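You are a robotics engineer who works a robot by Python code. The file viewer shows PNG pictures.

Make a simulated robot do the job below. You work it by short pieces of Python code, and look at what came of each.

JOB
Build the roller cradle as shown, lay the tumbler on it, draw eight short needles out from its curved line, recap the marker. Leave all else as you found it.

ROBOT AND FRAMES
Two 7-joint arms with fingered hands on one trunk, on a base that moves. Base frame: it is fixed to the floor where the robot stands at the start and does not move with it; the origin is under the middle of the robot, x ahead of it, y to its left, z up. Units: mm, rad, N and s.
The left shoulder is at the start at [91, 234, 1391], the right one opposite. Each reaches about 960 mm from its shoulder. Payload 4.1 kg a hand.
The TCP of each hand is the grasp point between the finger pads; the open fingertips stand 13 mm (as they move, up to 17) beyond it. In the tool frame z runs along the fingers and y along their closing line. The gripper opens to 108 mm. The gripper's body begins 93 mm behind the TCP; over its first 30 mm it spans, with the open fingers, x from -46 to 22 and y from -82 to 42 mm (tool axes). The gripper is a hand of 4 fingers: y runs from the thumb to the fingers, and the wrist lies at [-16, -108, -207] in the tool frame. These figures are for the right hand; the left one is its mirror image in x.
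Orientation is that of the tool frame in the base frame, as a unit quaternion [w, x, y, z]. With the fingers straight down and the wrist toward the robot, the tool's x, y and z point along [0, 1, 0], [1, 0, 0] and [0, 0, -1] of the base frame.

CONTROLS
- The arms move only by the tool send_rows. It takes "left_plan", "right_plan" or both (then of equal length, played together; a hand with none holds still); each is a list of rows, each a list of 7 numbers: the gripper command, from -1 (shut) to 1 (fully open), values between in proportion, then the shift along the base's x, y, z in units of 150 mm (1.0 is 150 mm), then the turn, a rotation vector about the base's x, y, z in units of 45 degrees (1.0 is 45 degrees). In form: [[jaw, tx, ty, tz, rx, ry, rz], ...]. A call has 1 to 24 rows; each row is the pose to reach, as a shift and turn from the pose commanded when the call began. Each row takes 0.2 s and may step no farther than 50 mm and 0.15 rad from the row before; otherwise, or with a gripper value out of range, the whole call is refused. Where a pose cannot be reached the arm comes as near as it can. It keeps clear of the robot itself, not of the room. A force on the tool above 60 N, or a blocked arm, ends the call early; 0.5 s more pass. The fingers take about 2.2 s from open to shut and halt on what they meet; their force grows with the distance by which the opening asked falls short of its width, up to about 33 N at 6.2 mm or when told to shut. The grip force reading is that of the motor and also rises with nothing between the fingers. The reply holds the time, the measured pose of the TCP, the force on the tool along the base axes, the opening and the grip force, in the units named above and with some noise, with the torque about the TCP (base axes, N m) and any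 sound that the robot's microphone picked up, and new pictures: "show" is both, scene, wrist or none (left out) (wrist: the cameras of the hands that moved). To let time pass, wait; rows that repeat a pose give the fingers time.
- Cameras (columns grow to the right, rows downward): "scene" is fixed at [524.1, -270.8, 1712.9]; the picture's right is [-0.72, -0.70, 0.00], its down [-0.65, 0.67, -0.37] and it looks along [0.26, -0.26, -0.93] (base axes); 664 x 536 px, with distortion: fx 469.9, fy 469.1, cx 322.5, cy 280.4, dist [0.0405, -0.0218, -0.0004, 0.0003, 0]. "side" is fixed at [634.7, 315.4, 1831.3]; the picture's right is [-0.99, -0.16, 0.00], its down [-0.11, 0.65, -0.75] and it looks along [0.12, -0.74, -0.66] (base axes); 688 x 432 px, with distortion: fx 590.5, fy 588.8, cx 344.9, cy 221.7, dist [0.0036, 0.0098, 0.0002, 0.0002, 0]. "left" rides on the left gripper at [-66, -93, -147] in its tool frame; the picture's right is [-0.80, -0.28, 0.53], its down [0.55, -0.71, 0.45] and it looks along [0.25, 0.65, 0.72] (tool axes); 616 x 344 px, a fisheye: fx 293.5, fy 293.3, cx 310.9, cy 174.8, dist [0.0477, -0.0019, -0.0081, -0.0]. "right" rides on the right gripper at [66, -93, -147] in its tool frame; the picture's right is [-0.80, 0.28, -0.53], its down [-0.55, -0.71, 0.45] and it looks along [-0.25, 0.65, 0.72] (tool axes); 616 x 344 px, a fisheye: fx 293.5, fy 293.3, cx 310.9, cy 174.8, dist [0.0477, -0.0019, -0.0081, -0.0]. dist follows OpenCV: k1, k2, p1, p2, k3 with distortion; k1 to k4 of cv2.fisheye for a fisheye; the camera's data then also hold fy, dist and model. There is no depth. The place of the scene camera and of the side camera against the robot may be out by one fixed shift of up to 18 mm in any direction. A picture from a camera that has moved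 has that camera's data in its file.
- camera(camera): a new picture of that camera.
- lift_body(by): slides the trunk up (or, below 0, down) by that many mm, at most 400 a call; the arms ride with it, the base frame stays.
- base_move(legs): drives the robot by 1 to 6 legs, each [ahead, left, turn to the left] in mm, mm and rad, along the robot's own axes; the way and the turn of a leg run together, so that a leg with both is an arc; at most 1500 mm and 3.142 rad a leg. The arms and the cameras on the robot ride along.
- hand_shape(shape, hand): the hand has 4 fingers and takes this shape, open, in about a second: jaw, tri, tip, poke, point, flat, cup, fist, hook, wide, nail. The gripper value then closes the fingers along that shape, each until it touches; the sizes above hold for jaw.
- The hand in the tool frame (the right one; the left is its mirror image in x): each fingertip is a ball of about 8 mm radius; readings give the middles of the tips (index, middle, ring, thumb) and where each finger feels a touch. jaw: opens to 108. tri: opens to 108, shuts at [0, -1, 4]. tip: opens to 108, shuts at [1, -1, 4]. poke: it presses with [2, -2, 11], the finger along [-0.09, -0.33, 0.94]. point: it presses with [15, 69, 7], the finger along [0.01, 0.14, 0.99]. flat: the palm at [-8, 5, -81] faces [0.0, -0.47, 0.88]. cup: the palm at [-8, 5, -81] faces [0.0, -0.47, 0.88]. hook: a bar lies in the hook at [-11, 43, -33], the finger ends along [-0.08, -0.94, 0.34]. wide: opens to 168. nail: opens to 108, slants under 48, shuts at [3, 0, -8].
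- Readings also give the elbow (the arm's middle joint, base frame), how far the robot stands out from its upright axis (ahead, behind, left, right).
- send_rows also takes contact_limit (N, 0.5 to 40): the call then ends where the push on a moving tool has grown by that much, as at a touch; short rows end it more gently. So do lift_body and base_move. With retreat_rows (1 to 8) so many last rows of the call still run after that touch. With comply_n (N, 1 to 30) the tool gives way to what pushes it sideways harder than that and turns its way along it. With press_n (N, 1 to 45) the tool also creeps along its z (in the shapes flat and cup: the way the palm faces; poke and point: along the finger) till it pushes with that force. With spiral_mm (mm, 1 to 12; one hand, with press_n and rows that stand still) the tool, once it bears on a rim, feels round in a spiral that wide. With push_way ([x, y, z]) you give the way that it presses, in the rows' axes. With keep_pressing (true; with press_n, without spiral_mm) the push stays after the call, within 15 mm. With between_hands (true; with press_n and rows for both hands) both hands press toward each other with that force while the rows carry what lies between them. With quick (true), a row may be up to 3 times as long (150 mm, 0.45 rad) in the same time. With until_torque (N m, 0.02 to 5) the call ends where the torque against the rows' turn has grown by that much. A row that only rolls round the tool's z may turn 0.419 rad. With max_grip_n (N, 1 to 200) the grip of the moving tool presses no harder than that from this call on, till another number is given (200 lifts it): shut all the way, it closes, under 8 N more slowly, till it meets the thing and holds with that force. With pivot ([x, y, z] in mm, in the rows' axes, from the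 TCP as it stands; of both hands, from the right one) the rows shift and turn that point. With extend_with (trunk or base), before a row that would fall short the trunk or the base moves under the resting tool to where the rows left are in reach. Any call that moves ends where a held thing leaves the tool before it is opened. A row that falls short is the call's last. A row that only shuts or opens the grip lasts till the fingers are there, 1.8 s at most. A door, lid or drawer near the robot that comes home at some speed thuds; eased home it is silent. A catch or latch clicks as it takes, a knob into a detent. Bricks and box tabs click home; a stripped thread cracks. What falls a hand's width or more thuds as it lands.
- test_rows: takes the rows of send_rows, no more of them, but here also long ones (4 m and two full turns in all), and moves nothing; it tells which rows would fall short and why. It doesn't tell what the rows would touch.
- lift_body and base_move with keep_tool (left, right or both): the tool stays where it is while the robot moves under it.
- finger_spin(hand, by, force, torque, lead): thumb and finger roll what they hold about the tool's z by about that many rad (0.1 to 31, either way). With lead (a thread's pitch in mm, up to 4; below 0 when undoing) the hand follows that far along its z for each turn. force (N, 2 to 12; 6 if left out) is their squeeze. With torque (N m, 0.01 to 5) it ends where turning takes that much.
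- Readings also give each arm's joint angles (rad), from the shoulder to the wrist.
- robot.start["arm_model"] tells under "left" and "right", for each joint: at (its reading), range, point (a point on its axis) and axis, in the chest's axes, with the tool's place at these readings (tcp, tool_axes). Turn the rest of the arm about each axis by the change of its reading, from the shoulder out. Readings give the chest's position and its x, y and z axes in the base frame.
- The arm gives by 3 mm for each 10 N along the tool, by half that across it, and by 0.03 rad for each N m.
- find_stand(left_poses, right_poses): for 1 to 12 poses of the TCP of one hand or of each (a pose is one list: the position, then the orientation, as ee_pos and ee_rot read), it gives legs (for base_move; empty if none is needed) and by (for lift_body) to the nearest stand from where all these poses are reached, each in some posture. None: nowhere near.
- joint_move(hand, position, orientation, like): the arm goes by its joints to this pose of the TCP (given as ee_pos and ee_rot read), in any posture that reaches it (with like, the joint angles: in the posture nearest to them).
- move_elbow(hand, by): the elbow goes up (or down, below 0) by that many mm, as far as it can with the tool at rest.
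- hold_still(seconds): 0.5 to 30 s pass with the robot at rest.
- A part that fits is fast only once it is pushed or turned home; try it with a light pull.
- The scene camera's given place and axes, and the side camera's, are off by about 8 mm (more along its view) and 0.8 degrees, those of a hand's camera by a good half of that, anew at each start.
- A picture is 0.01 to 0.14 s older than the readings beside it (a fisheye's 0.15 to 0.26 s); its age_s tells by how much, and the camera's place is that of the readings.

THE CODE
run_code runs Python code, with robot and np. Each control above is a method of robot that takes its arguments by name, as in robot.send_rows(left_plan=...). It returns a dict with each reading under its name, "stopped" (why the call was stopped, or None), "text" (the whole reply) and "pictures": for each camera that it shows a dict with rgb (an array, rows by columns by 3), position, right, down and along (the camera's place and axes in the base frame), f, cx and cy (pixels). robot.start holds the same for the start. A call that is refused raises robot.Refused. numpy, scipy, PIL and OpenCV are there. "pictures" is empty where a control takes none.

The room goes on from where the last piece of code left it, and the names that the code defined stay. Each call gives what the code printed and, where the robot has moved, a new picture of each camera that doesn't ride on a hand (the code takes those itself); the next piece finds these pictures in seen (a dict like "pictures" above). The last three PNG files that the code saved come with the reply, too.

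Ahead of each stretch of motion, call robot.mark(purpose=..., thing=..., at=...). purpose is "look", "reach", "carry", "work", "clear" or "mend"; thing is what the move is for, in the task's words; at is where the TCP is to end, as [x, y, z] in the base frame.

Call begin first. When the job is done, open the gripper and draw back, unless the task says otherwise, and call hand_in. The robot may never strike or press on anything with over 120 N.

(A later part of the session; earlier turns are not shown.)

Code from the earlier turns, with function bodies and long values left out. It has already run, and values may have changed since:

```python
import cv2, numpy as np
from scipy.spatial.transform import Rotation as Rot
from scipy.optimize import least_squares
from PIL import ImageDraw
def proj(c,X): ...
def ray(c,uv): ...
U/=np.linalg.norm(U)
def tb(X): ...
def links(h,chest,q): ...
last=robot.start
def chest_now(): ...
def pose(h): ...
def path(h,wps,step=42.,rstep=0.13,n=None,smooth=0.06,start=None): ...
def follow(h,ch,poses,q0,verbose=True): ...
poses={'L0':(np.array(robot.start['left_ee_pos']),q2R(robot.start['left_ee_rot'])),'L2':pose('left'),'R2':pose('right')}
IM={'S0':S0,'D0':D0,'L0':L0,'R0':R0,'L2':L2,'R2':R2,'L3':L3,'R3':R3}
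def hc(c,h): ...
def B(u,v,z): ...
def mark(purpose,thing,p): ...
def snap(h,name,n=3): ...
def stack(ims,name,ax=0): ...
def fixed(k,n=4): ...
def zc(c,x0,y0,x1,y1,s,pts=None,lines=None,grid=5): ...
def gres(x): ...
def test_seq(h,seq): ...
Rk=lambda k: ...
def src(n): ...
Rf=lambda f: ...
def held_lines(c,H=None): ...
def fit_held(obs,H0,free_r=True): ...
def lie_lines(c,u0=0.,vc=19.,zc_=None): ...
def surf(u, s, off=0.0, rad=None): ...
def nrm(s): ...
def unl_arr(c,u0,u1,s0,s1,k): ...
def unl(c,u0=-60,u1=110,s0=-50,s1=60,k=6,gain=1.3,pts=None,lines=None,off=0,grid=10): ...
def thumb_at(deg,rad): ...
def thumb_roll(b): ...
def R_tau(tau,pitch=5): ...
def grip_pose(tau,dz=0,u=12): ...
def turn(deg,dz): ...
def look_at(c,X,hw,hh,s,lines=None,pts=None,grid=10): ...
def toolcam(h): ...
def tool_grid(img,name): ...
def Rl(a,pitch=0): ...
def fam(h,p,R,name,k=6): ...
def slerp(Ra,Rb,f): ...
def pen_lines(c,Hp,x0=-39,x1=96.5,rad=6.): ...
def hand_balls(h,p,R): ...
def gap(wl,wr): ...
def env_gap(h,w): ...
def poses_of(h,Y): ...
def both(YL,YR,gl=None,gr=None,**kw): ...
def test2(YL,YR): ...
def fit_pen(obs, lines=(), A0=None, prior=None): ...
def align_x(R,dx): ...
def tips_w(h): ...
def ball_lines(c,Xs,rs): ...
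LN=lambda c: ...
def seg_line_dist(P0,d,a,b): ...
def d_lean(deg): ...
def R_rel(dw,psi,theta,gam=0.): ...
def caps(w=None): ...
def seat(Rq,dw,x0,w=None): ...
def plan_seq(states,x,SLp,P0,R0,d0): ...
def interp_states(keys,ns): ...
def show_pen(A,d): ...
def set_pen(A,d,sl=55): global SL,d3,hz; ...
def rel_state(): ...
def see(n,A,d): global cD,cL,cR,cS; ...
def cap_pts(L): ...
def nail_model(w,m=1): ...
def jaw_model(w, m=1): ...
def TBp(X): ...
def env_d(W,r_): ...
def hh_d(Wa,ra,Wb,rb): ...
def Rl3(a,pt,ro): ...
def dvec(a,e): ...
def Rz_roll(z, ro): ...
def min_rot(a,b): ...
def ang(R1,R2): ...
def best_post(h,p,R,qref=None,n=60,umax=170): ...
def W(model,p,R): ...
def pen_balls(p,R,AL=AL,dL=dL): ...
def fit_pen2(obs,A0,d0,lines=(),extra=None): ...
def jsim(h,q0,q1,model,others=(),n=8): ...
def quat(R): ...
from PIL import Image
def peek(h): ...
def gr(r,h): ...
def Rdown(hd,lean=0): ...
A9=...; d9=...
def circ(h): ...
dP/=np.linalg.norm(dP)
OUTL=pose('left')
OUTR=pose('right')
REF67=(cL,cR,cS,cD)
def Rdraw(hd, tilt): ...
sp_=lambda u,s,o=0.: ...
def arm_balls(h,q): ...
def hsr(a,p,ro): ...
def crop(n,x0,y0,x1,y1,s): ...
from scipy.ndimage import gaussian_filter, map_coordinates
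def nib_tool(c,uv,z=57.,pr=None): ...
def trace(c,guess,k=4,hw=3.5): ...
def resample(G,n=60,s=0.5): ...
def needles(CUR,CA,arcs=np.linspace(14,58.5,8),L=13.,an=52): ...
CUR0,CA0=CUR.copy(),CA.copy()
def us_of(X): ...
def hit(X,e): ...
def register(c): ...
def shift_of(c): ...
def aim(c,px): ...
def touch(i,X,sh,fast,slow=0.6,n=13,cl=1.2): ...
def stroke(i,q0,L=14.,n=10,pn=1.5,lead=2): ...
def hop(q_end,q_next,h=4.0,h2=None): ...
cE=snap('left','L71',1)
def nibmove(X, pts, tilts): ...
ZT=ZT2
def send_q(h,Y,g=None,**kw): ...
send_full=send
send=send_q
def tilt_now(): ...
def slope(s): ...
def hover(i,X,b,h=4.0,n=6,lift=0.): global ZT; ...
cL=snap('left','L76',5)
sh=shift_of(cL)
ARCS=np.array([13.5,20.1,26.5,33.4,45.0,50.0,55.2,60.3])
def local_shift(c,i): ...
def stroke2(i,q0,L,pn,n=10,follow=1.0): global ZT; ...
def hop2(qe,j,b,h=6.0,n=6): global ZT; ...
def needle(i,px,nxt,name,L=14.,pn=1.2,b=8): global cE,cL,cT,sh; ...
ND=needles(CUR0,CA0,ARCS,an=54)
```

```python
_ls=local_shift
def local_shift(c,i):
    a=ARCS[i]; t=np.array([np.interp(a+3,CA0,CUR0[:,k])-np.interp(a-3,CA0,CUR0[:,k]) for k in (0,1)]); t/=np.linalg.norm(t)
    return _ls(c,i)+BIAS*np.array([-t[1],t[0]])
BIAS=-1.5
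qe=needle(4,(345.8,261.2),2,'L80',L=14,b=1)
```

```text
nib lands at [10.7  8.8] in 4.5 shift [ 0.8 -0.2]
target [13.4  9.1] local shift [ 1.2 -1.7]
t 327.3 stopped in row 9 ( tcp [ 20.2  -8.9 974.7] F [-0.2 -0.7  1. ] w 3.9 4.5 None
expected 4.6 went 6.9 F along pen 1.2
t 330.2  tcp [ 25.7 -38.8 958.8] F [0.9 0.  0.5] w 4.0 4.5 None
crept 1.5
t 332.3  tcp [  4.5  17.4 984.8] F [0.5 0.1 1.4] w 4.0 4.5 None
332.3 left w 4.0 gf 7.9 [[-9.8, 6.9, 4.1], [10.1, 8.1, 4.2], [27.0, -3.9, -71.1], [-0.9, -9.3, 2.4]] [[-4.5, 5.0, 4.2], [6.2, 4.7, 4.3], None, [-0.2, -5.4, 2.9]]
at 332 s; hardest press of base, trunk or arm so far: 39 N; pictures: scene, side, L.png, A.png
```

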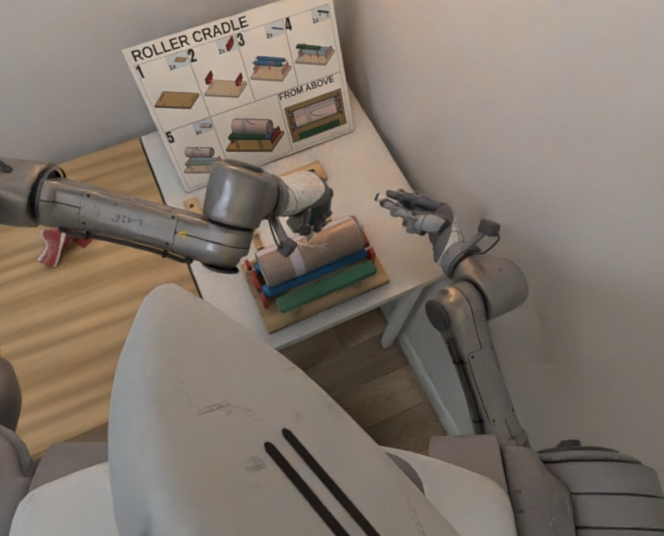

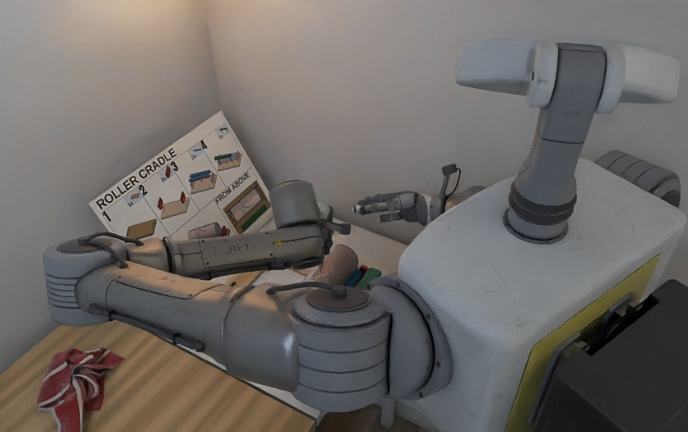

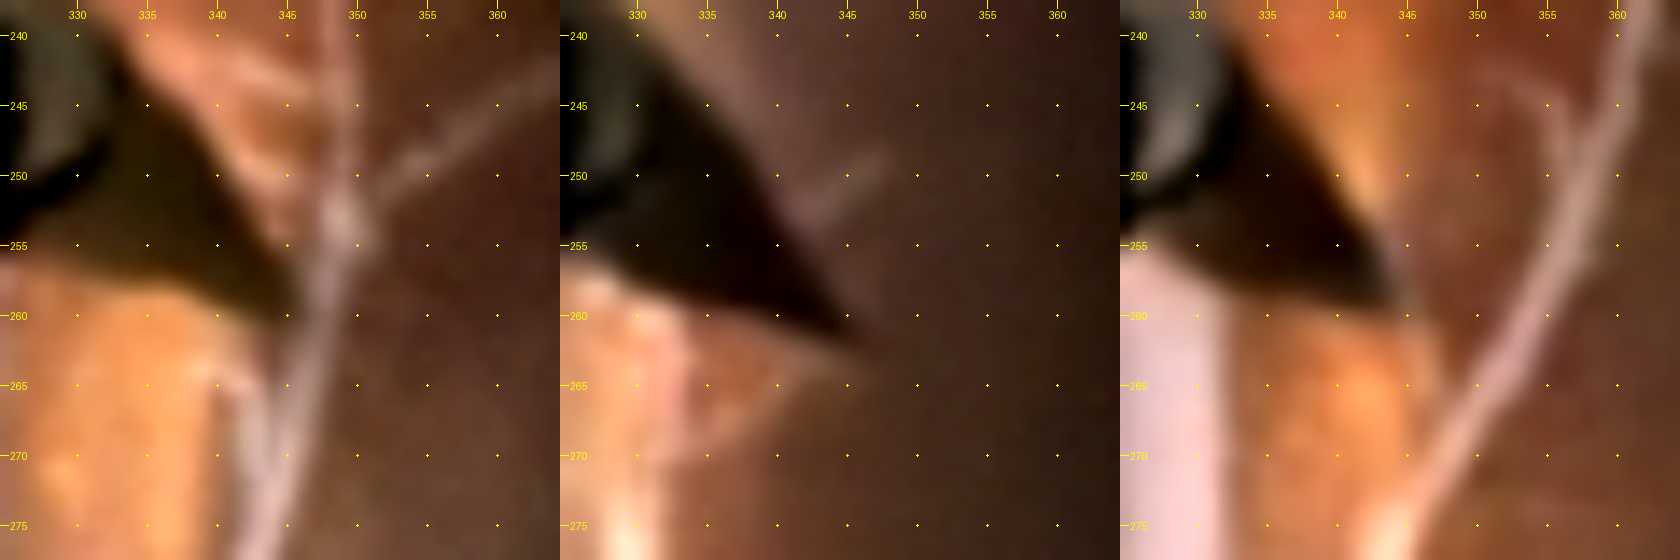

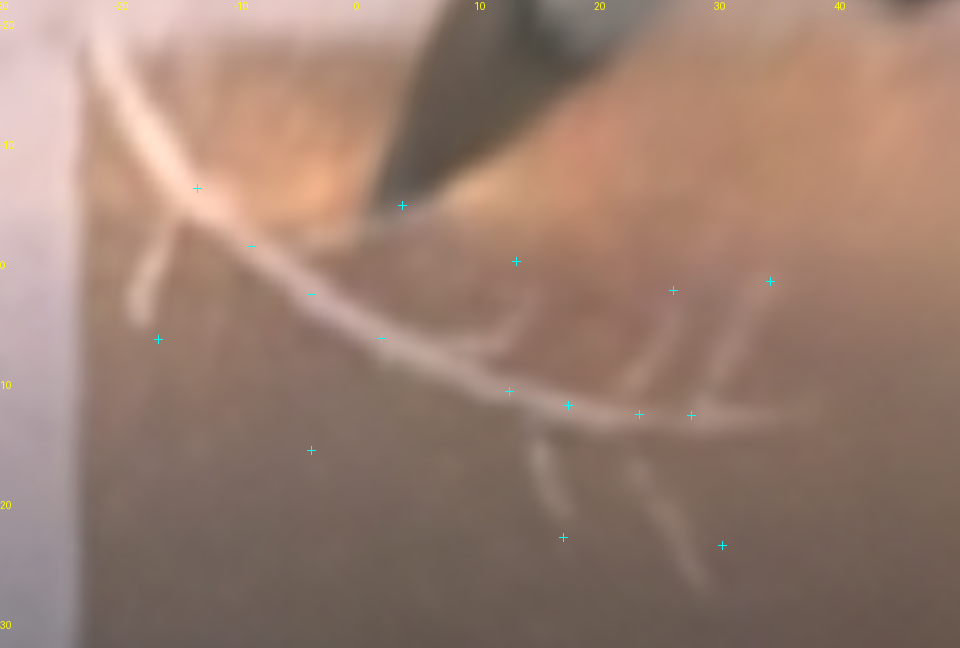

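```python
BIAS=-0.6; ARCS[2]=27.5; ND=needles(CUR0,CA0,ARCS,an=54)
qe=needle(2,(344.5,260.1),None,'L81',L=14,b=1)
```

```text
nib lands at [ 0.1 -3. ] in 4.6 shift [-1.   1.5]
target [-2.3  1.7] local shift [-0.5  0.8]
t 334.3 stopped in row 8 ( tcp [  2.9  13.5 978.6] F [-0.2 -0.3  1.3] w 4.0 4.5 None
expected 4.6 went 6.2 F along pen 1.3
t 337.2  tcp [  3.7 -21.2 970.2] F [0.4 0.5 0.7] w 4.0 4.5 None
crept 0.8
t 338.7  tcp [  3.6 -33.9 997.4] F [ 0.2 -0.   0.4] w 4.0 4.5 None
338.7 left w 4.0 gf 7.5 [[-9.8, 6.9, 4.1], [10.1, 8.1, 4.2], [27.0, -3.9, -71.1], [-0.9, -9.3, 2.4]] [[-5.7, 5.1, 4.1], [6.2, 5.2, 5.5], None, [-0.8, -5.2, 4.0]]
at 339 s; hardest press of base, trunk or arm so far: 39 N; pictures: scene, side, L.png, A.png
```

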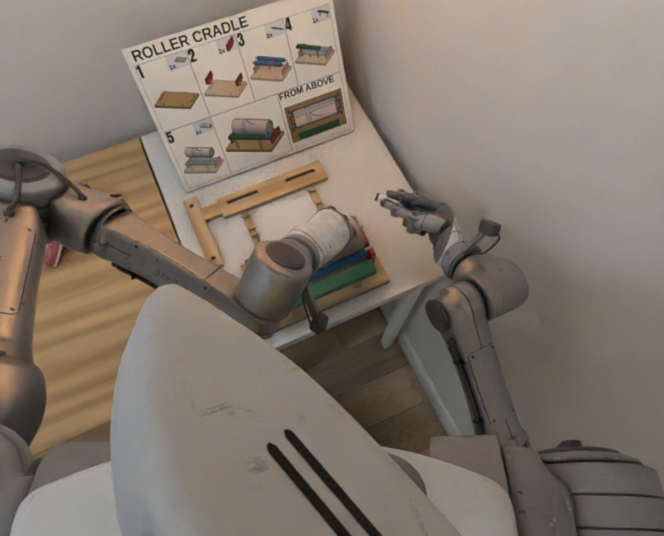

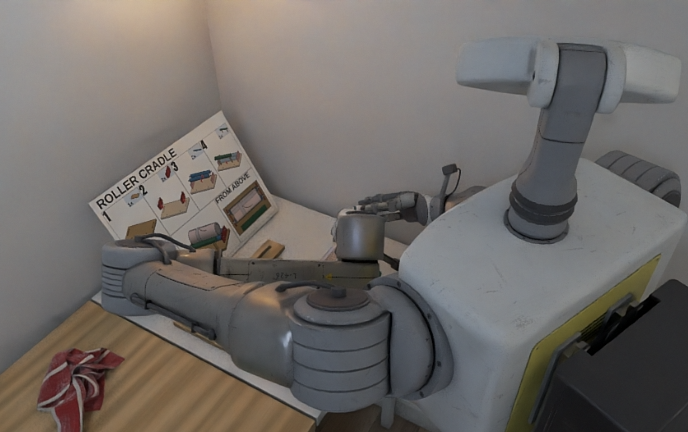

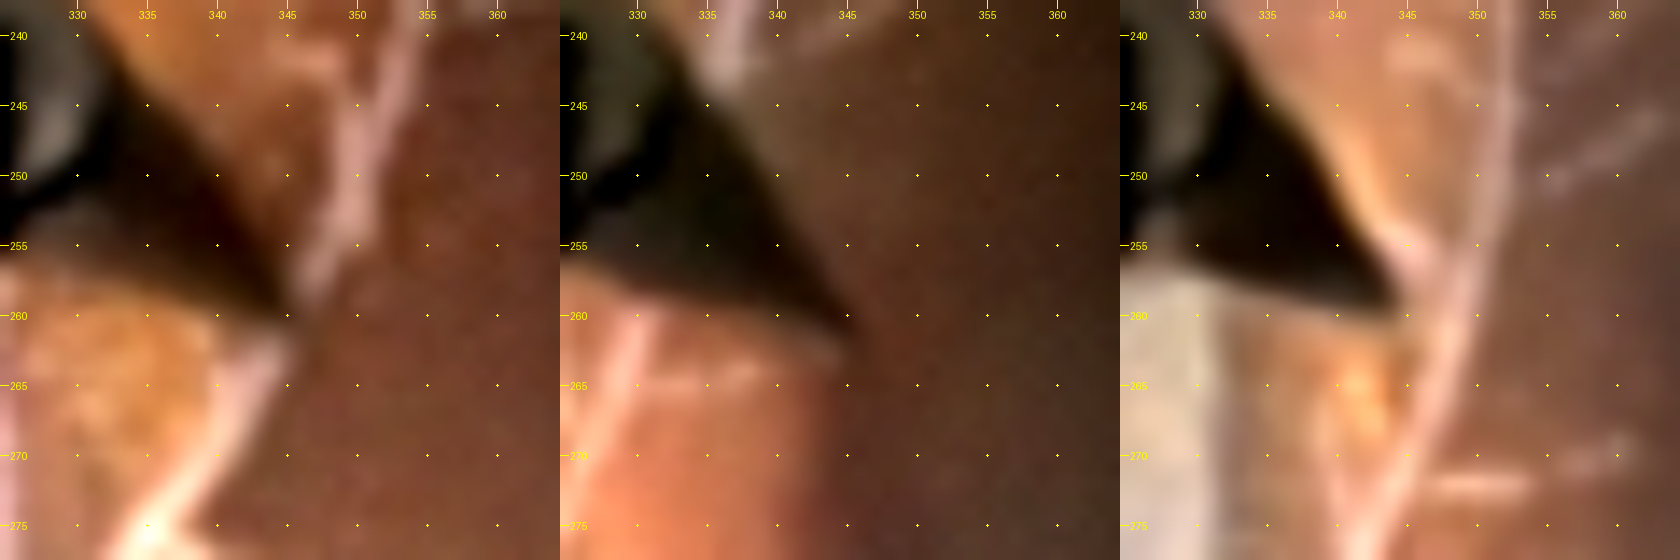

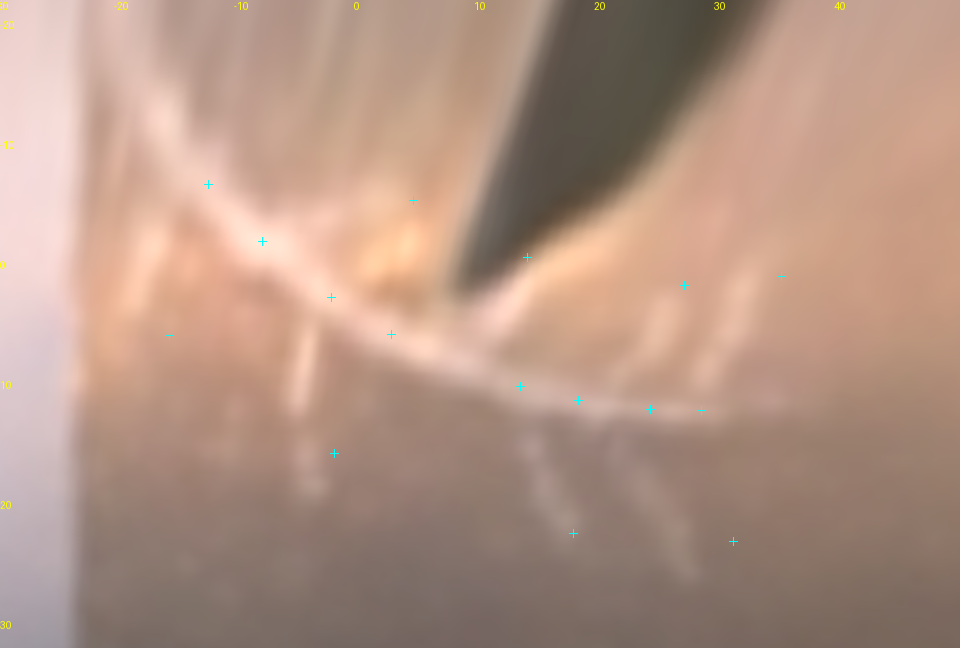

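```python
cL=snap('left','L82',12)
def hp(c,k=12,u0=-30,u1=50,s0=-22,s1=32):
    a=unl_arr(c,u0,u1,s0,s1,k); b=a[...,2]; return (b-cv2.medianBlur(np.clip(b,0,255).astype(np.uint8),75))/np.maximum(gaussian_filter(b,40),30)
ims=[]
for n in ('L79','L80','L82'):
    a=hp(hc(IM[n],'left')); I=Image.fromarray(np.clip(70+a*650,0,255).astype(np.uint8)).convert('RGB'); d_=ImageDraw.Draw(I)
    for u in range(-20,50,10):
        d_.text(((u+30)*12-6,0),str(u),fill=(255,255,0))
        for s in range(-20,32,10): d_.ellipse([(u+30)*12-1,(s+22)*12-1,(u+30)*12+1,(s+22)*12+1],fill=(255,255,0))
    ims.append(I)
stack(ims[1:],'A.png',1); ims[0].save('B.png')
zc(cL,325,215,385,300,12,grid=10).save('L.png')
```

```text
at 339 s; hardest press of base, trunk or arm so far: 39 N; pictures: A.png, B.png, L.png
```

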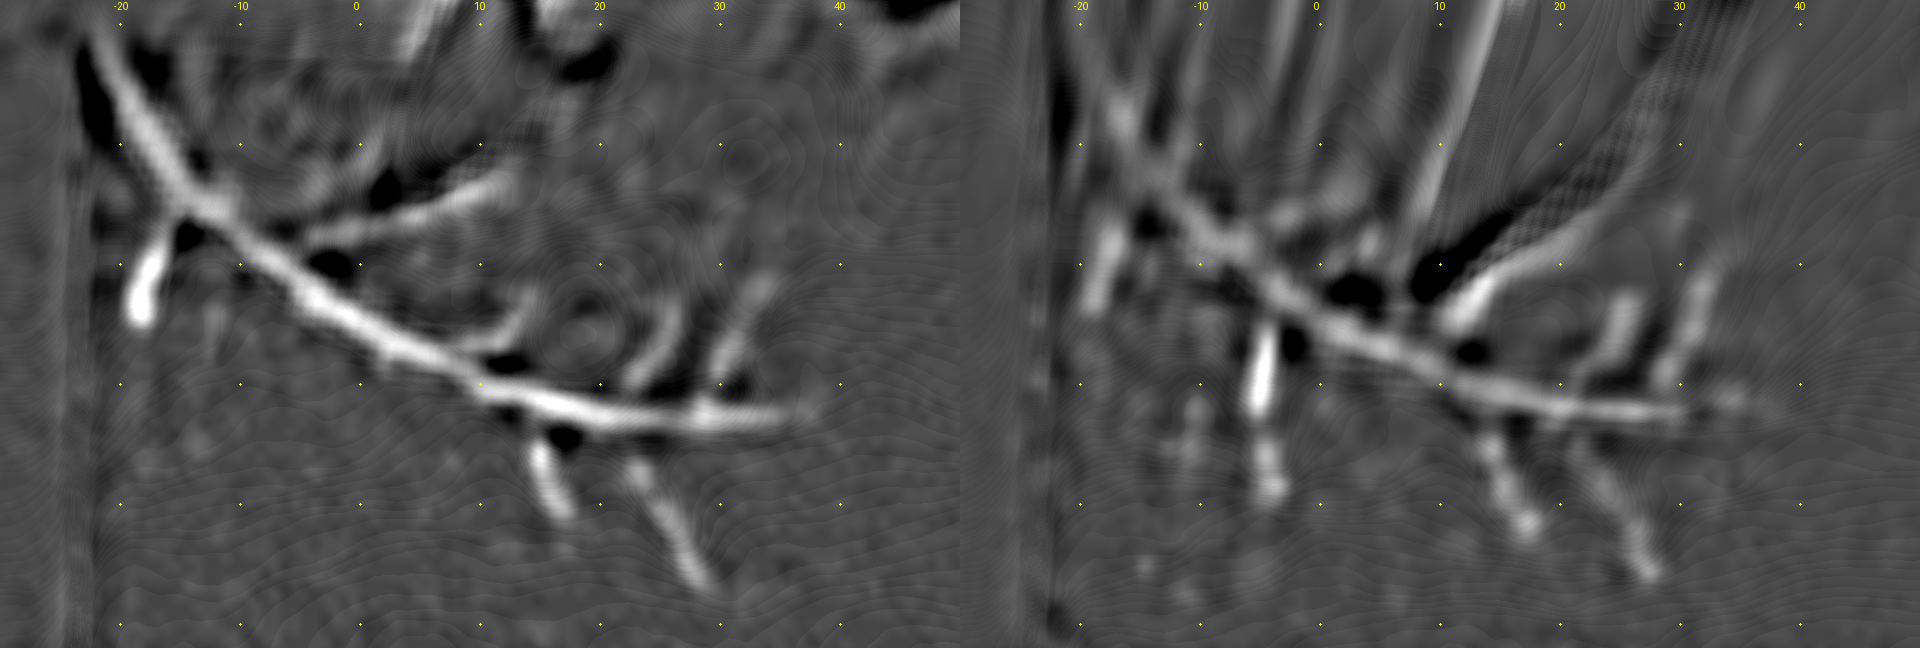

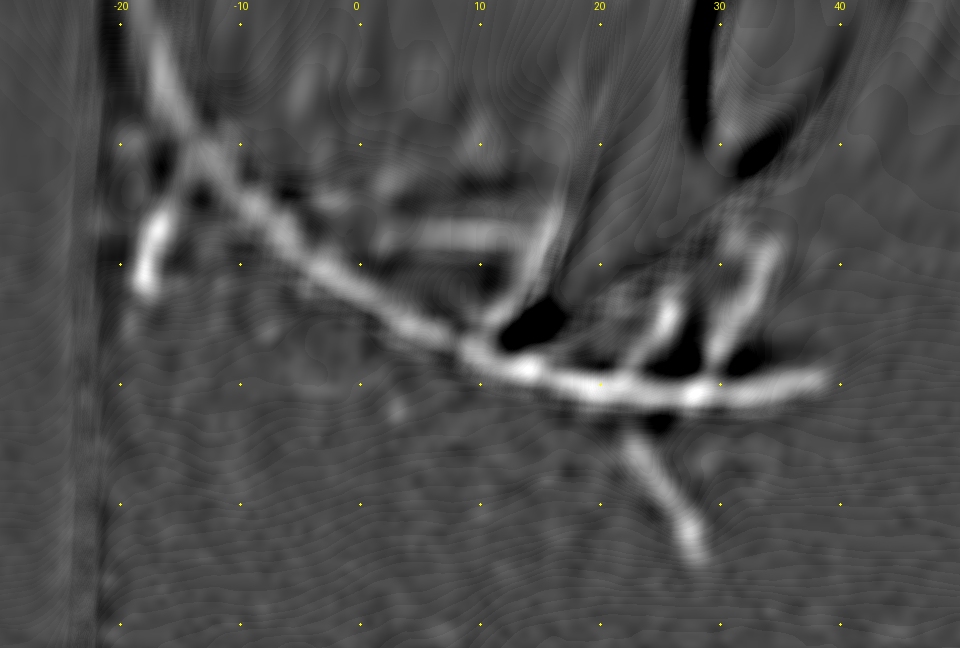

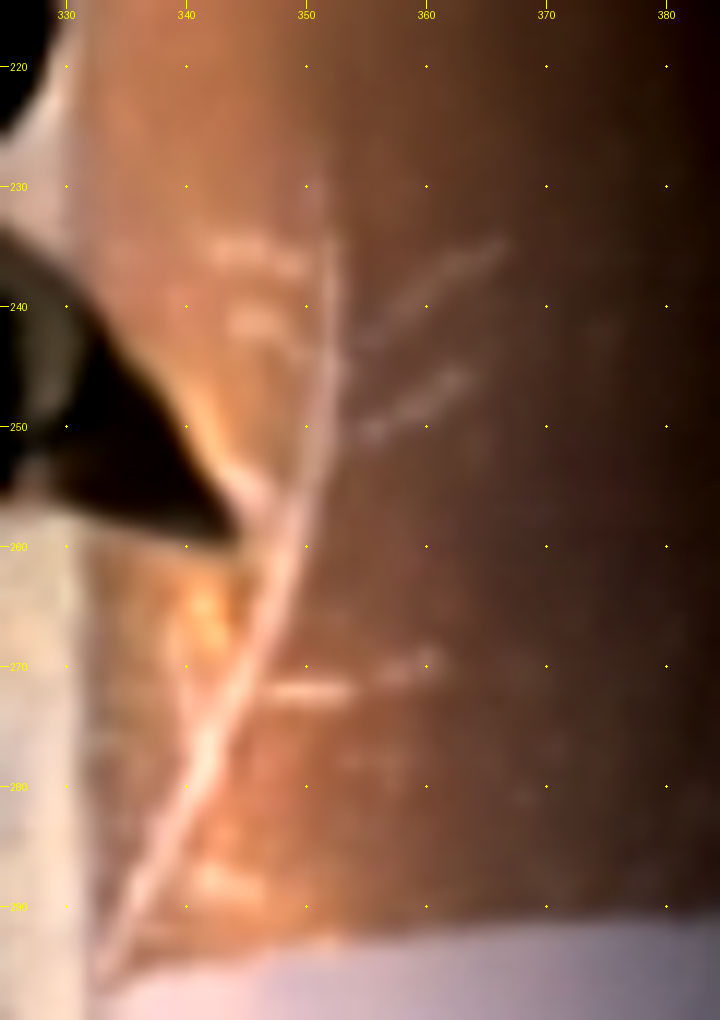

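```python
send=send_full
def cam_in_tool(h,names):
    P=[];Rs=[]
    for n in names:
        c=hc(IM[n],h); p,R=poses[n]; P.append(R.T@(c['position']-p)); Rs.append(R.T@np.array([c['right'],c['down'],c['along']]).T)
    return np.mean(P,0),Rot.from_matrix(Rs).mean().as_matrix()
namesL=[n for n in IM if n[0]=='L' and n in poses and n[1:3].isdigit() and int(n[1:3])>=54]
CTp,CTR=cam_in_tool('left',namesL); print(len(namesL),CTp)
def tool_ray(c,px): 
    e=ray(c,px); Rc=np.array([c['right'],c['down'],c['along']]).T; return CTR@(Rc.T@e)
nib_old=CTp+tool_ray(cL,(347.0,254.7))*237.3; nib_new=CTp+tool_ray(cL,(344.5,260.1))*237.3
print('nib old',nib_old.round(1),'new',nib_new.round(1))
gc=np.array([0.9,1.2,4.])
d_old=nib_old-gc; d_old/=np.linalg.norm(d_old); d_new=nib_new-gc; d_new/=np.linalg.norm(d_new); print(d_old,d_new, OUTL[1].T@dP)
RLc=OUTL[1]@min_rot(d_new,d_old); pLc=OUTL[0]+OUTL[1]@nib_old-dP*4-RLc@nib_new
ch=chest_now(); qL=np.array(last['left_joint angles']); qR=np.array(last['right_joint angles'])
pR,RR=pose('right'); pL,RL=pose('left'); n=19
YL=path('left',[(B(-25,-5,1030),slerp(RL,RLc,0.15)),(B(-110,75,1068),slerp(RL,RLc,0.6)),(pLc-dP*8,slerp(RL,RLc,0.95)),(pLc,RLc)],n=n-1); YL=np.vstack([YL,YL[-1]])
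YR=np.vstack([np.zeros((3,6)),path('right',[(B(25,50,1048),slerp(RR,OUTR[1],0.55)),(OUTR[0]+dP*18,OUTR[1]),OUTR],n=n-3,smooth=0.04)])
q1,q2=qL,qR
for (p,R),(p2,R2) in zip(poses_of('left',YL),poses_of('right',YR)):
    wl=W(jaw_model(5,-1),p,R); wr=W(jaw_model(5),p2,R2); nb=(np.array([p+R@nib_new]),np.array([1.])); cp=(np.array([p2+R2@np.array([0,0,z]) for z in (10,16,21)]),np.full(3,6.5))
    q1=follow('left',ch,[('',p,R)],q1,False); q2=follow('right',ch,[('',p2,R2)],q2,False); L2=links('right',ch,q2)
    print(tb(p).round(),tb(p2).round(),'L-R',round(hh_d(*wl,*wr)),'nib-cap',round(hh_d(*nb,*cp)),'nib env',round(env_d(*nb)[0]),'Renv',np.round(env_d(*wr))[[0,3]],'el',L2['el'].round(),'q6',q2[5].round(2),q1[5].round(2))
print(np.linalg.norm(np.diff(YL[:,3:],axis=0),axis=1).max(),np.linalg.norm(np.diff(YR[:,3:],axis=0),axis=1).max())
t=test2(YL,YR)
cR=snap('right','R82',5); stack([crop(n,270,190,340,260,8) for n in ('R67','R68','R82')],'B.png',1)
```

```text
41 [ -68.50125894  -96.0768586  -146.88388757]
nib old [ 1.  -1.5 59.4] new [ 4.6 -4.5 59.5]
[ 0.00120178 -0.04925276  0.99878562] [ 0.06669235 -0.10253619  0.99249104] [ 0.00821821 -0.0037045   0.99995937]
[  -0.  -30. 1002.] [ 143.   -9. 1010.] L-R 91 nib-cap 142 nib env 30 Renv [67. 61.] el [ 109. -538.  939.] q6 -0.88 -1.5
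[ -10.  -20. 1012.] [ 143.   -9. 1010.] L-R 103 nib-cap 144 nib env 36 Renv [67. 61.] el [ 109. -538.  939.] q6 -0.88 -1.46
[ -22.   -9. 1024.] [ 143.   -9. 1010.] L-R 119 nib-cap 149 nib env 45 Renv [67. 61.] el [ 109. -538.  939.] q6 -0.88 -1.39
[ -33.    3. 1033.] [ 137.   -6. 1012.] L-R 128 nib-cap 149 nib env 52 Renv [65. 62.] el [ 112. -535.  939.] q6 -0.88 -1.32
[ -45.   14. 1039.] [ 124.    0. 1016.] L-R 130 nib-cap 143 nib env 58 Renv [63. 65.] el [ 118. -528.  940.] q6 -0.88 -1.24
[ -56.   25. 1044.] [ 108.    8. 1021.] L-R 128 nib-cap 134 nib env 64 Renv [61. 69.] el [ 126. -519.  941.] q6 -0.88 -1.16
[ -68.   35. 1049.] [  93.   16. 1026.] L-R 125 nib-cap 124 nib env 71 Renv [61. 73.] el [ 133. -509.  942.] q6 -0.88 -1.07
[ -80.   46. 1054.] [  77.   24. 1031.] L-R 123 nib-cap 114 nib env 79 Renv [61. 77.] el [ 139. -498.  943.] q6 -0.88 -0.99
[ -91.   57. 1060.] [  61.   32. 1037.] L-R 120 nib-cap 104 nib env 89 Renv [63. 81.] el [ 145. -486.  944.] q6 -0.88 -0.9
[-102.   68. 1064.] [  45.   40. 1042.] L-R 118 nib-cap 94 nib env 99 Renv [64. 86.] el [ 151. -474.  946.] q6 -0.87 -0.83
[-113.   77. 1069.] [  29.   48. 1046.] L-R 116 nib-cap 84 nib env 108 Renv [63. 91.] el [ 156. -461.  948.] q6 -0.86 -0.76
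[-124.   85. 1072.] [  16.   56. 1049.] L-R 115 nib-cap 75 nib env 118 Renv [63. 94.] el [ 163. -448.  951.] q6 -0.85 -0.7
[-134.   93. 1075.] [   3.   64. 1049.] L-R 115 nib-cap 68 nib env 128 Renv [62. 96.] el [ 170. -435.  955.] q6 -0.83 -0.65
[-144.  100. 1078.] [  -9.   72. 1050.] L-R 115 nib-cap 61 nib env 138 Renv [62. 99.] el [ 176. -421.  959.] q6 -0.82 -0.61
[-153.  107. 1081.] [ -21.   80. 1051.] L-R 114 nib-cap 54 nib env 148 Renv [ 63. 102.] el [ 180. -407.  964.] q6 -0.8 -0.58
[-160.  113. 1083.] [ -33.   88. 1052.] L-R 108 nib-cap 45 nib env 158 Renv [ 66. 106.] el [ 184. -392.  968.] q6 -0.79 -0.56
[-160.  116. 1083.] [ -46.   95. 1053.] L-R 96 nib-cap 32 nib env 164 Renv [ 70. 112.] el [ 184. -377.  972.] q6 -0.79 -0.57
[-160.  117. 1083.] [ -59.   99. 1056.] L-R 82 nib-cap 18 nib env 166 Renv [ 74. 122.] el [ 178. -370.  971.] q6 -0.79 -0.58
[-160.  117. 1083.] [ -65.  100. 1057.] L-R 76 nib-cap 12 nib env 166 Renv [ 76. 128.] el [ 175. -367.  971.] q6 -0.79 -0.58
0.1316790340020145 0.057428925187976626
test: every row is in reach
left fingertips at the last pose, as now bent (base frame): [[982.0, -423.0, 1090.0], [978.0, -417.0, 1071.0], [996.0, -341.0, 1074.0], [966.0, -412.0, 1087.0]]
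right fingertips at the last pose, as now bent (base frame): [[938.0, -502.0, 1061.0], [930.0, -493.0, 1046.0], [874.0, -541.0, 1022.0], [919.0, -492.0, 1065.0]]
at 339 s; hardest press of base, trunk or arm so far: 39 N; pictures: scene, side, B.png
```

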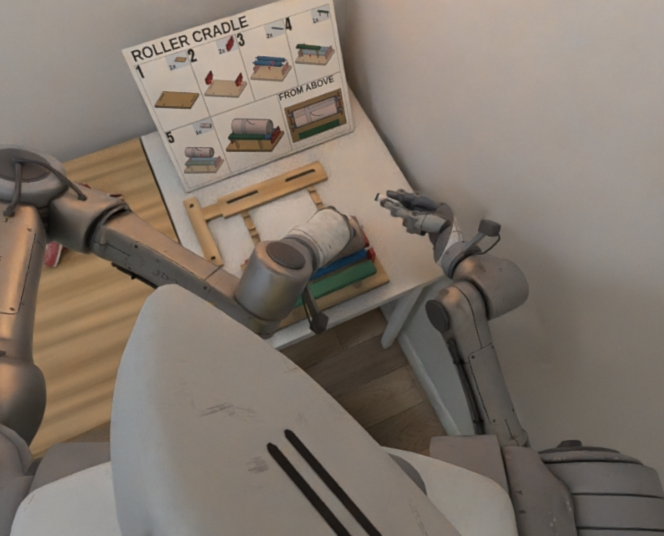

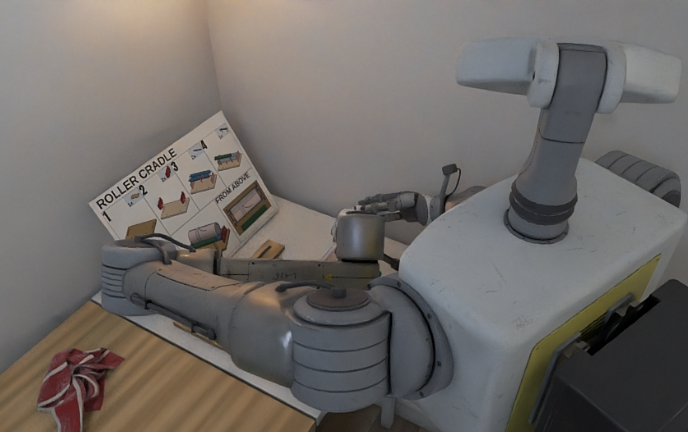

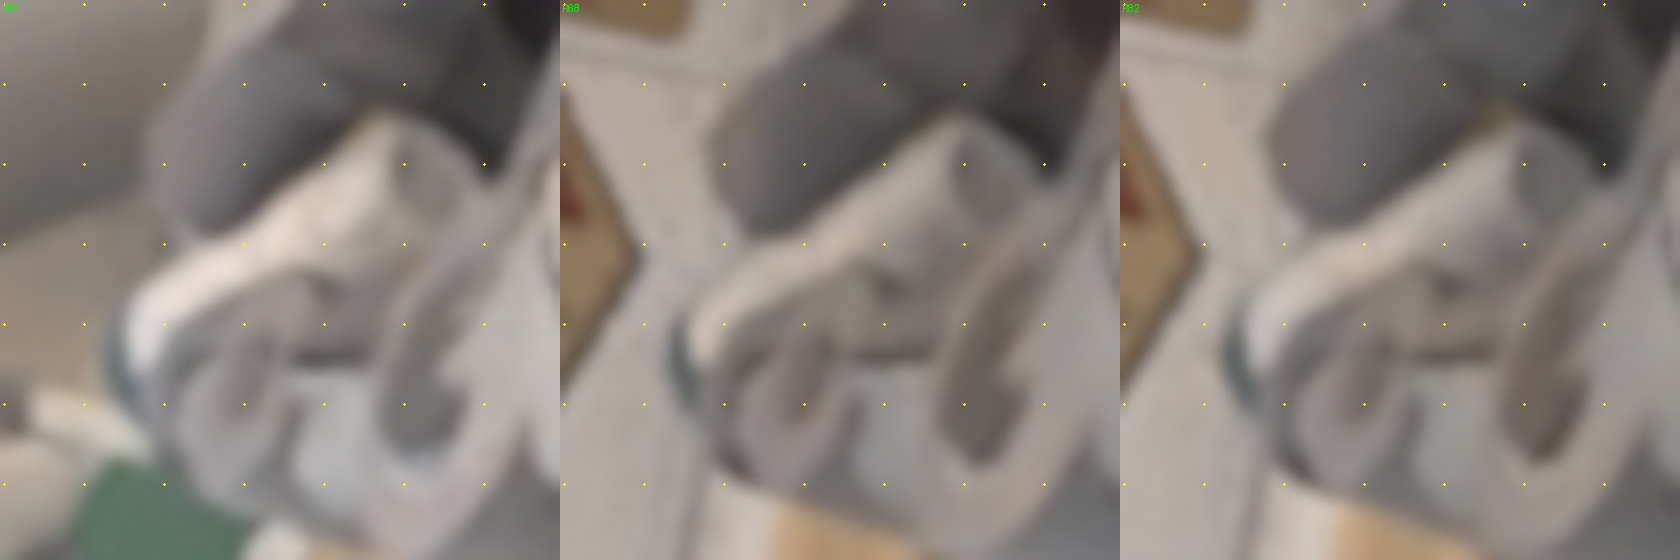

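```python
mark('carry','marker to its cap',pLc)
r=both(YL,YR,-1,-1); print(r['stands out']); gr(r,'left'); gr(r,'right')
cR=snap('right','R83',5); cL=snap('left','L83',5); cS=fixed('S'); cD=fixed('D'); Xm=A9+d9*85
stack([zc(REF67[1],245,215,305,275,13,grid=5),zc(cR,245,215,305,275,13,grid=5)],'R.png',1)
stack([zc(REF67[0],315,225,375,285,13,grid=5),zc(cL,315,225,375,285,13,grid=5)],'L.png',1)
stack([look_at(cS,Xm,30,20,14,grid=5),look_at(cD,Xm,30,20,14,grid=5)],'B.png',1)
```

```text
t 343.8 stopped: None
  left tcp [-160.2  117.4 1083.4] y [ 0.015  0.946 -0.323] z [ 0.976 -0.084 -0.201] F [-1.  -0.1 -0.1] M [-0.01 -0.01  0.  ] w 3.1 gf 6.6 el [-681. -105. 1100.] q [0.12, 1.03, -0.62, 2.35, 0.14, -0.58, 2.5]
  right tcp [ -64.6   98.5 1057.6] y [ 0.038  0.826 -0.563] z [-0.952  0.201  0.23 ] F [ 0.2 -0.   0.4] M [-0.   -0.02 -0.02] w 4.9 gf 7.3 el [ 174. -368.  968.] q [0.33, 0.31, -0.5, 1.96, 1.21, -0.8, 1.57]
   ['left_touch: [[-5.2, 5.2, 3.8], [5.9, 5.0, 4.4], -, [0.7, -5.7, 2.9]]', 'right_touch: [[3.9, 5.6, 4.2], [-6.8, 3.2, 3.8], -, [-1.6, -4.8, 4.4]]', "left joints allow a turn about the tool's z of: [6.283, -2.618]", "right joints allow a turn about the tool's z of: [2.618, -0.524]", 'hardest press of base, trunk or arm so far: 39 N', 'stops so far: 3']
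[626.0, 289.0, 638.0, 406.0]
343.8 left w 3.1 gf 6.6 [[-10.2, 7.2, 4.5], [9.9, 7.8, 4.5], [27.0, -3.9, -71.1], [-1.4, -11.3, 3.3]] [[-5.2, 5.2, 3.8], [5.9, 5.0, 4.4], None, [0.7, -5.7, 2.9]]
343.8 right w 4.9 gf 7.3 [[10.4, 9.1, 3.6], [-10.2, 8.4, 4.4], [-26.8, -4.9, -70.8], [0.8, -11.9, 1.9]] [[3.9, 5.6, 4.2], [-6.8, 3.2, 3.8], None, [-1.6, -4.8, 4.4]]
at 344 s; hardest press of base, trunk or arm so far: 39 N; pictures: scene, side, R.png, L.png, B.png
```

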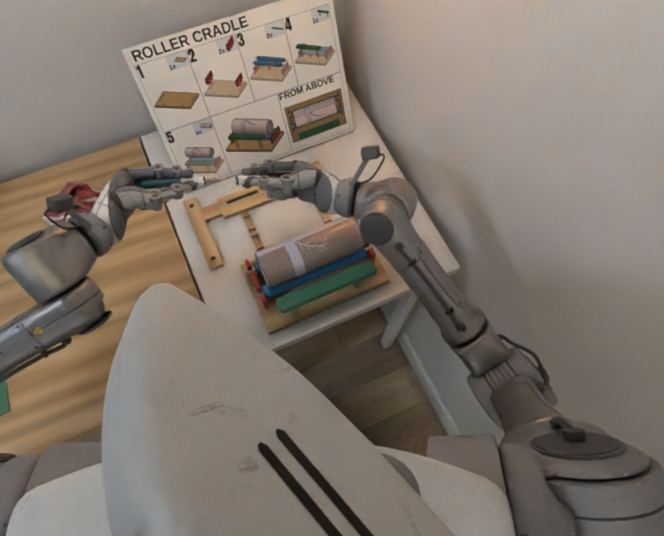

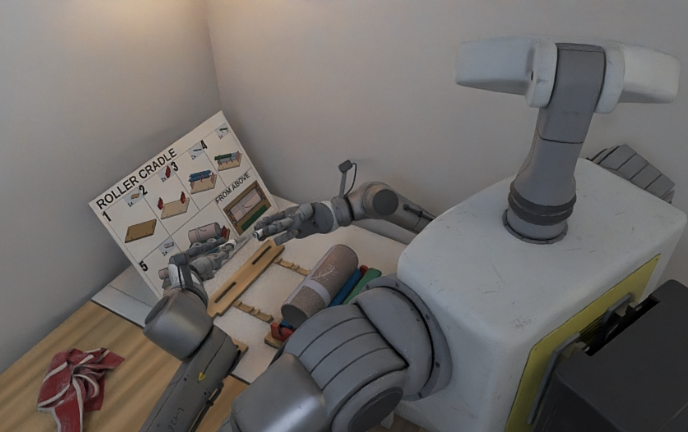

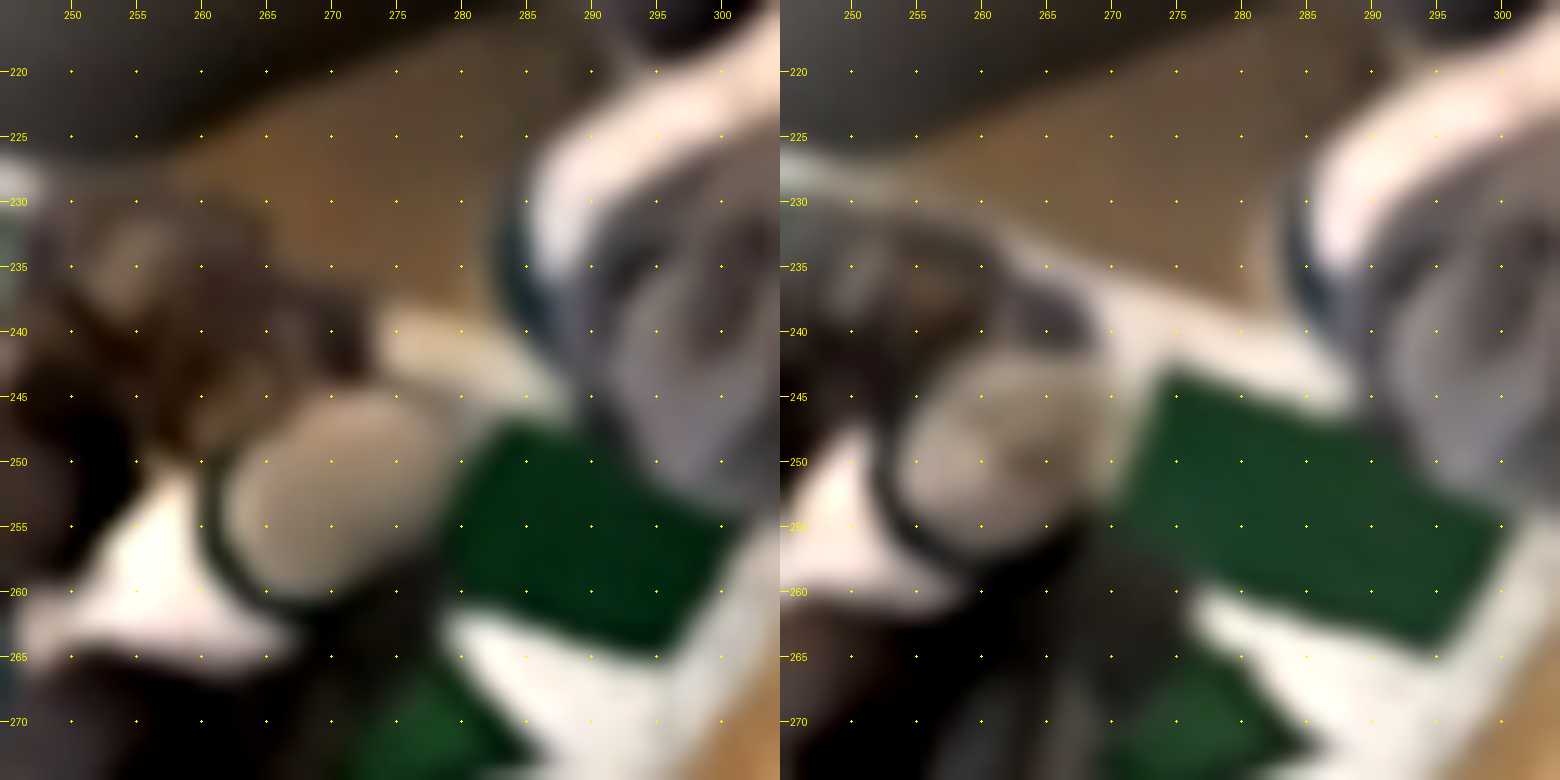

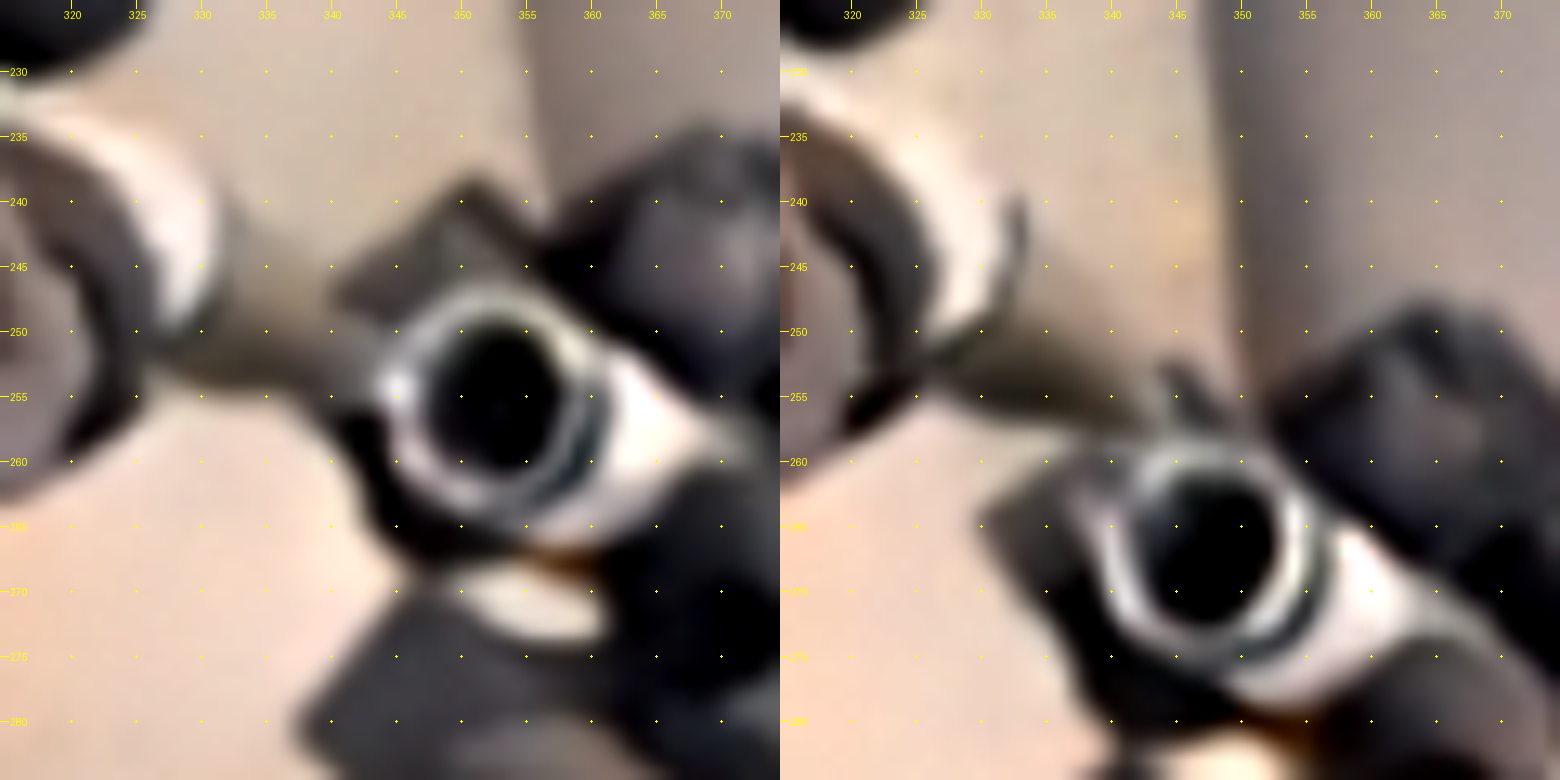

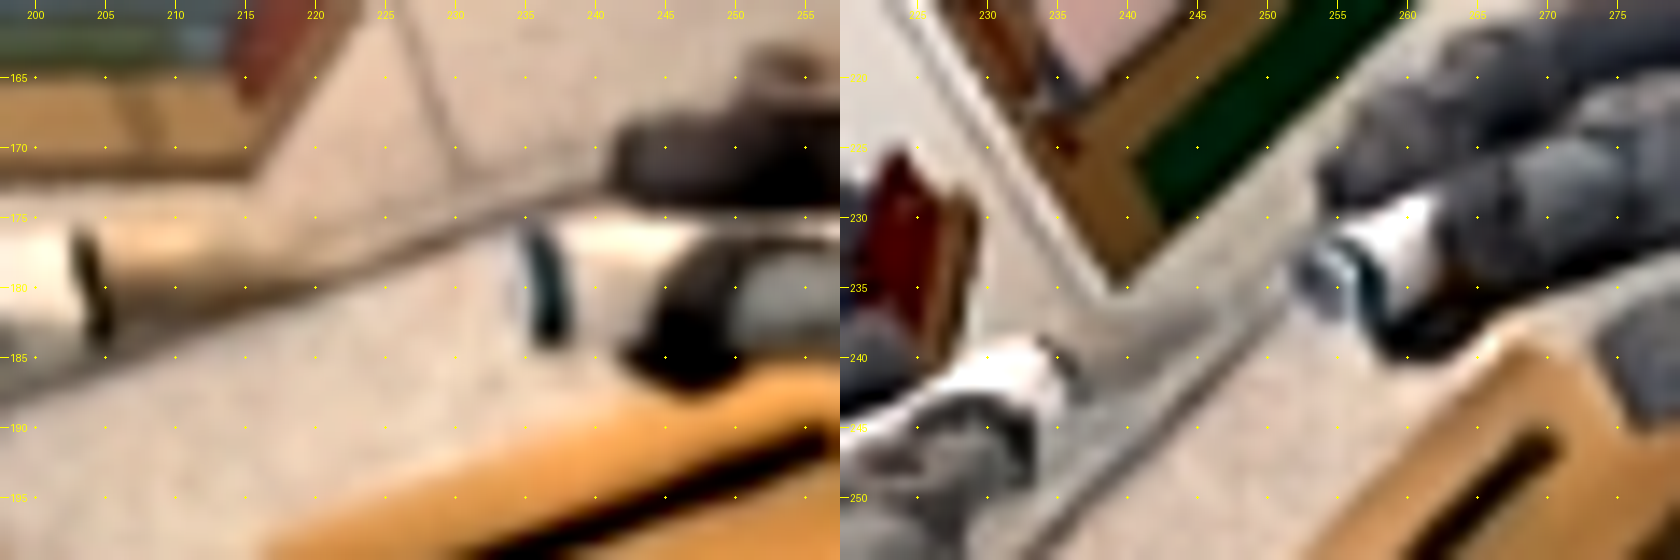

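```python
Mo=A9+d9*96   # cap mouth, approx
def relvec(obs):
    def res(w): return np.concatenate([((proj(c,[Mo+w])[0]-proj(c,[Mo+d9*o])[0])-(np.array(a)-np.array(b)))/sg for c,a,b,o,sg in obs])
    s=least_squares(res,-d9*45); print('res',s.fun.round(1)); return s.x
oL,oR,oS,oD=REF67
w_old=relvec([(oL,(325.8,243.2),(352.5,255.5),0,1),(oR,(267.3,254.5),(289,235),2.5,1),(oS,(207.7,182),(236.9,178.7),2.5,.4),(oD,(238.3,243.5),(253.7,233.7),0,.8)])
w_new=relvec([(cL,(326.6,244.4),(347,267.2),0,1),(cR,(258.8,251.3),(289.3,235),2.5,1),(cS,(204.2,180.2),(236.3,180.2),2.5,.4),(cD,(234.3,241.2),(254,234.5),0,.8)])
Rc_=OUTL[1]; print('old',(Rc_.T@w_old).round(1),'new',(Rc_.T@w_new).round(1),'dP',(Rc_.T@dP).round(3))
cS2=fixed('S'); a=np.mean([fixed('S')['rgb'] for _ in range(3)],0); cS2['rgb']=a
stack([unl(cS2,-30,50,-22,32,10,gain=1.5,grid=0),unl(REF67[2],-30,50,-22,32,10,gain=1.5,grid=0)],'A.png',1)
stack([crop(n,315,230,365,280,14) for n in ('L68','L82','L83')],'B.png',1)
```

```text
res [-1.6  0.5 -2.3 -0.5  1.6  0.8 -1.5 -1. ]
res [-1.7  0.1 -1.5  0.4  1.1 -0.4  0.1 -0.2]
old [  2.4  -0.8 -43.6] new [ -3.7   1.3 -47.9] dP [ 0.008 -0.004  1.   ]
at 344 s; hardest press of base, trunk or arm so far: 39 N; pictures: A.png
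```

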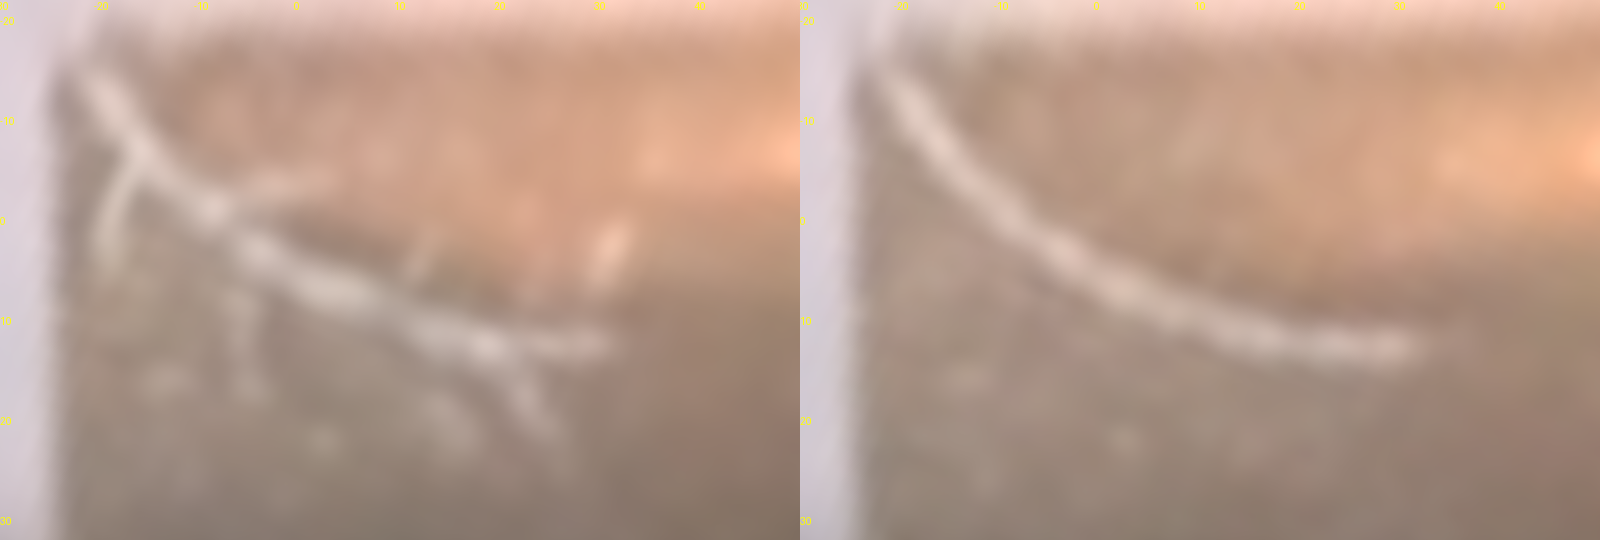

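```python
stack([crop(n,315,230,365,280,11) for n in ('L68','L82','L83')],'C.png',1)
```

```text
at 344 s; hardest press of base, trunk or arm so far: 39 N; pictures: C.png
```

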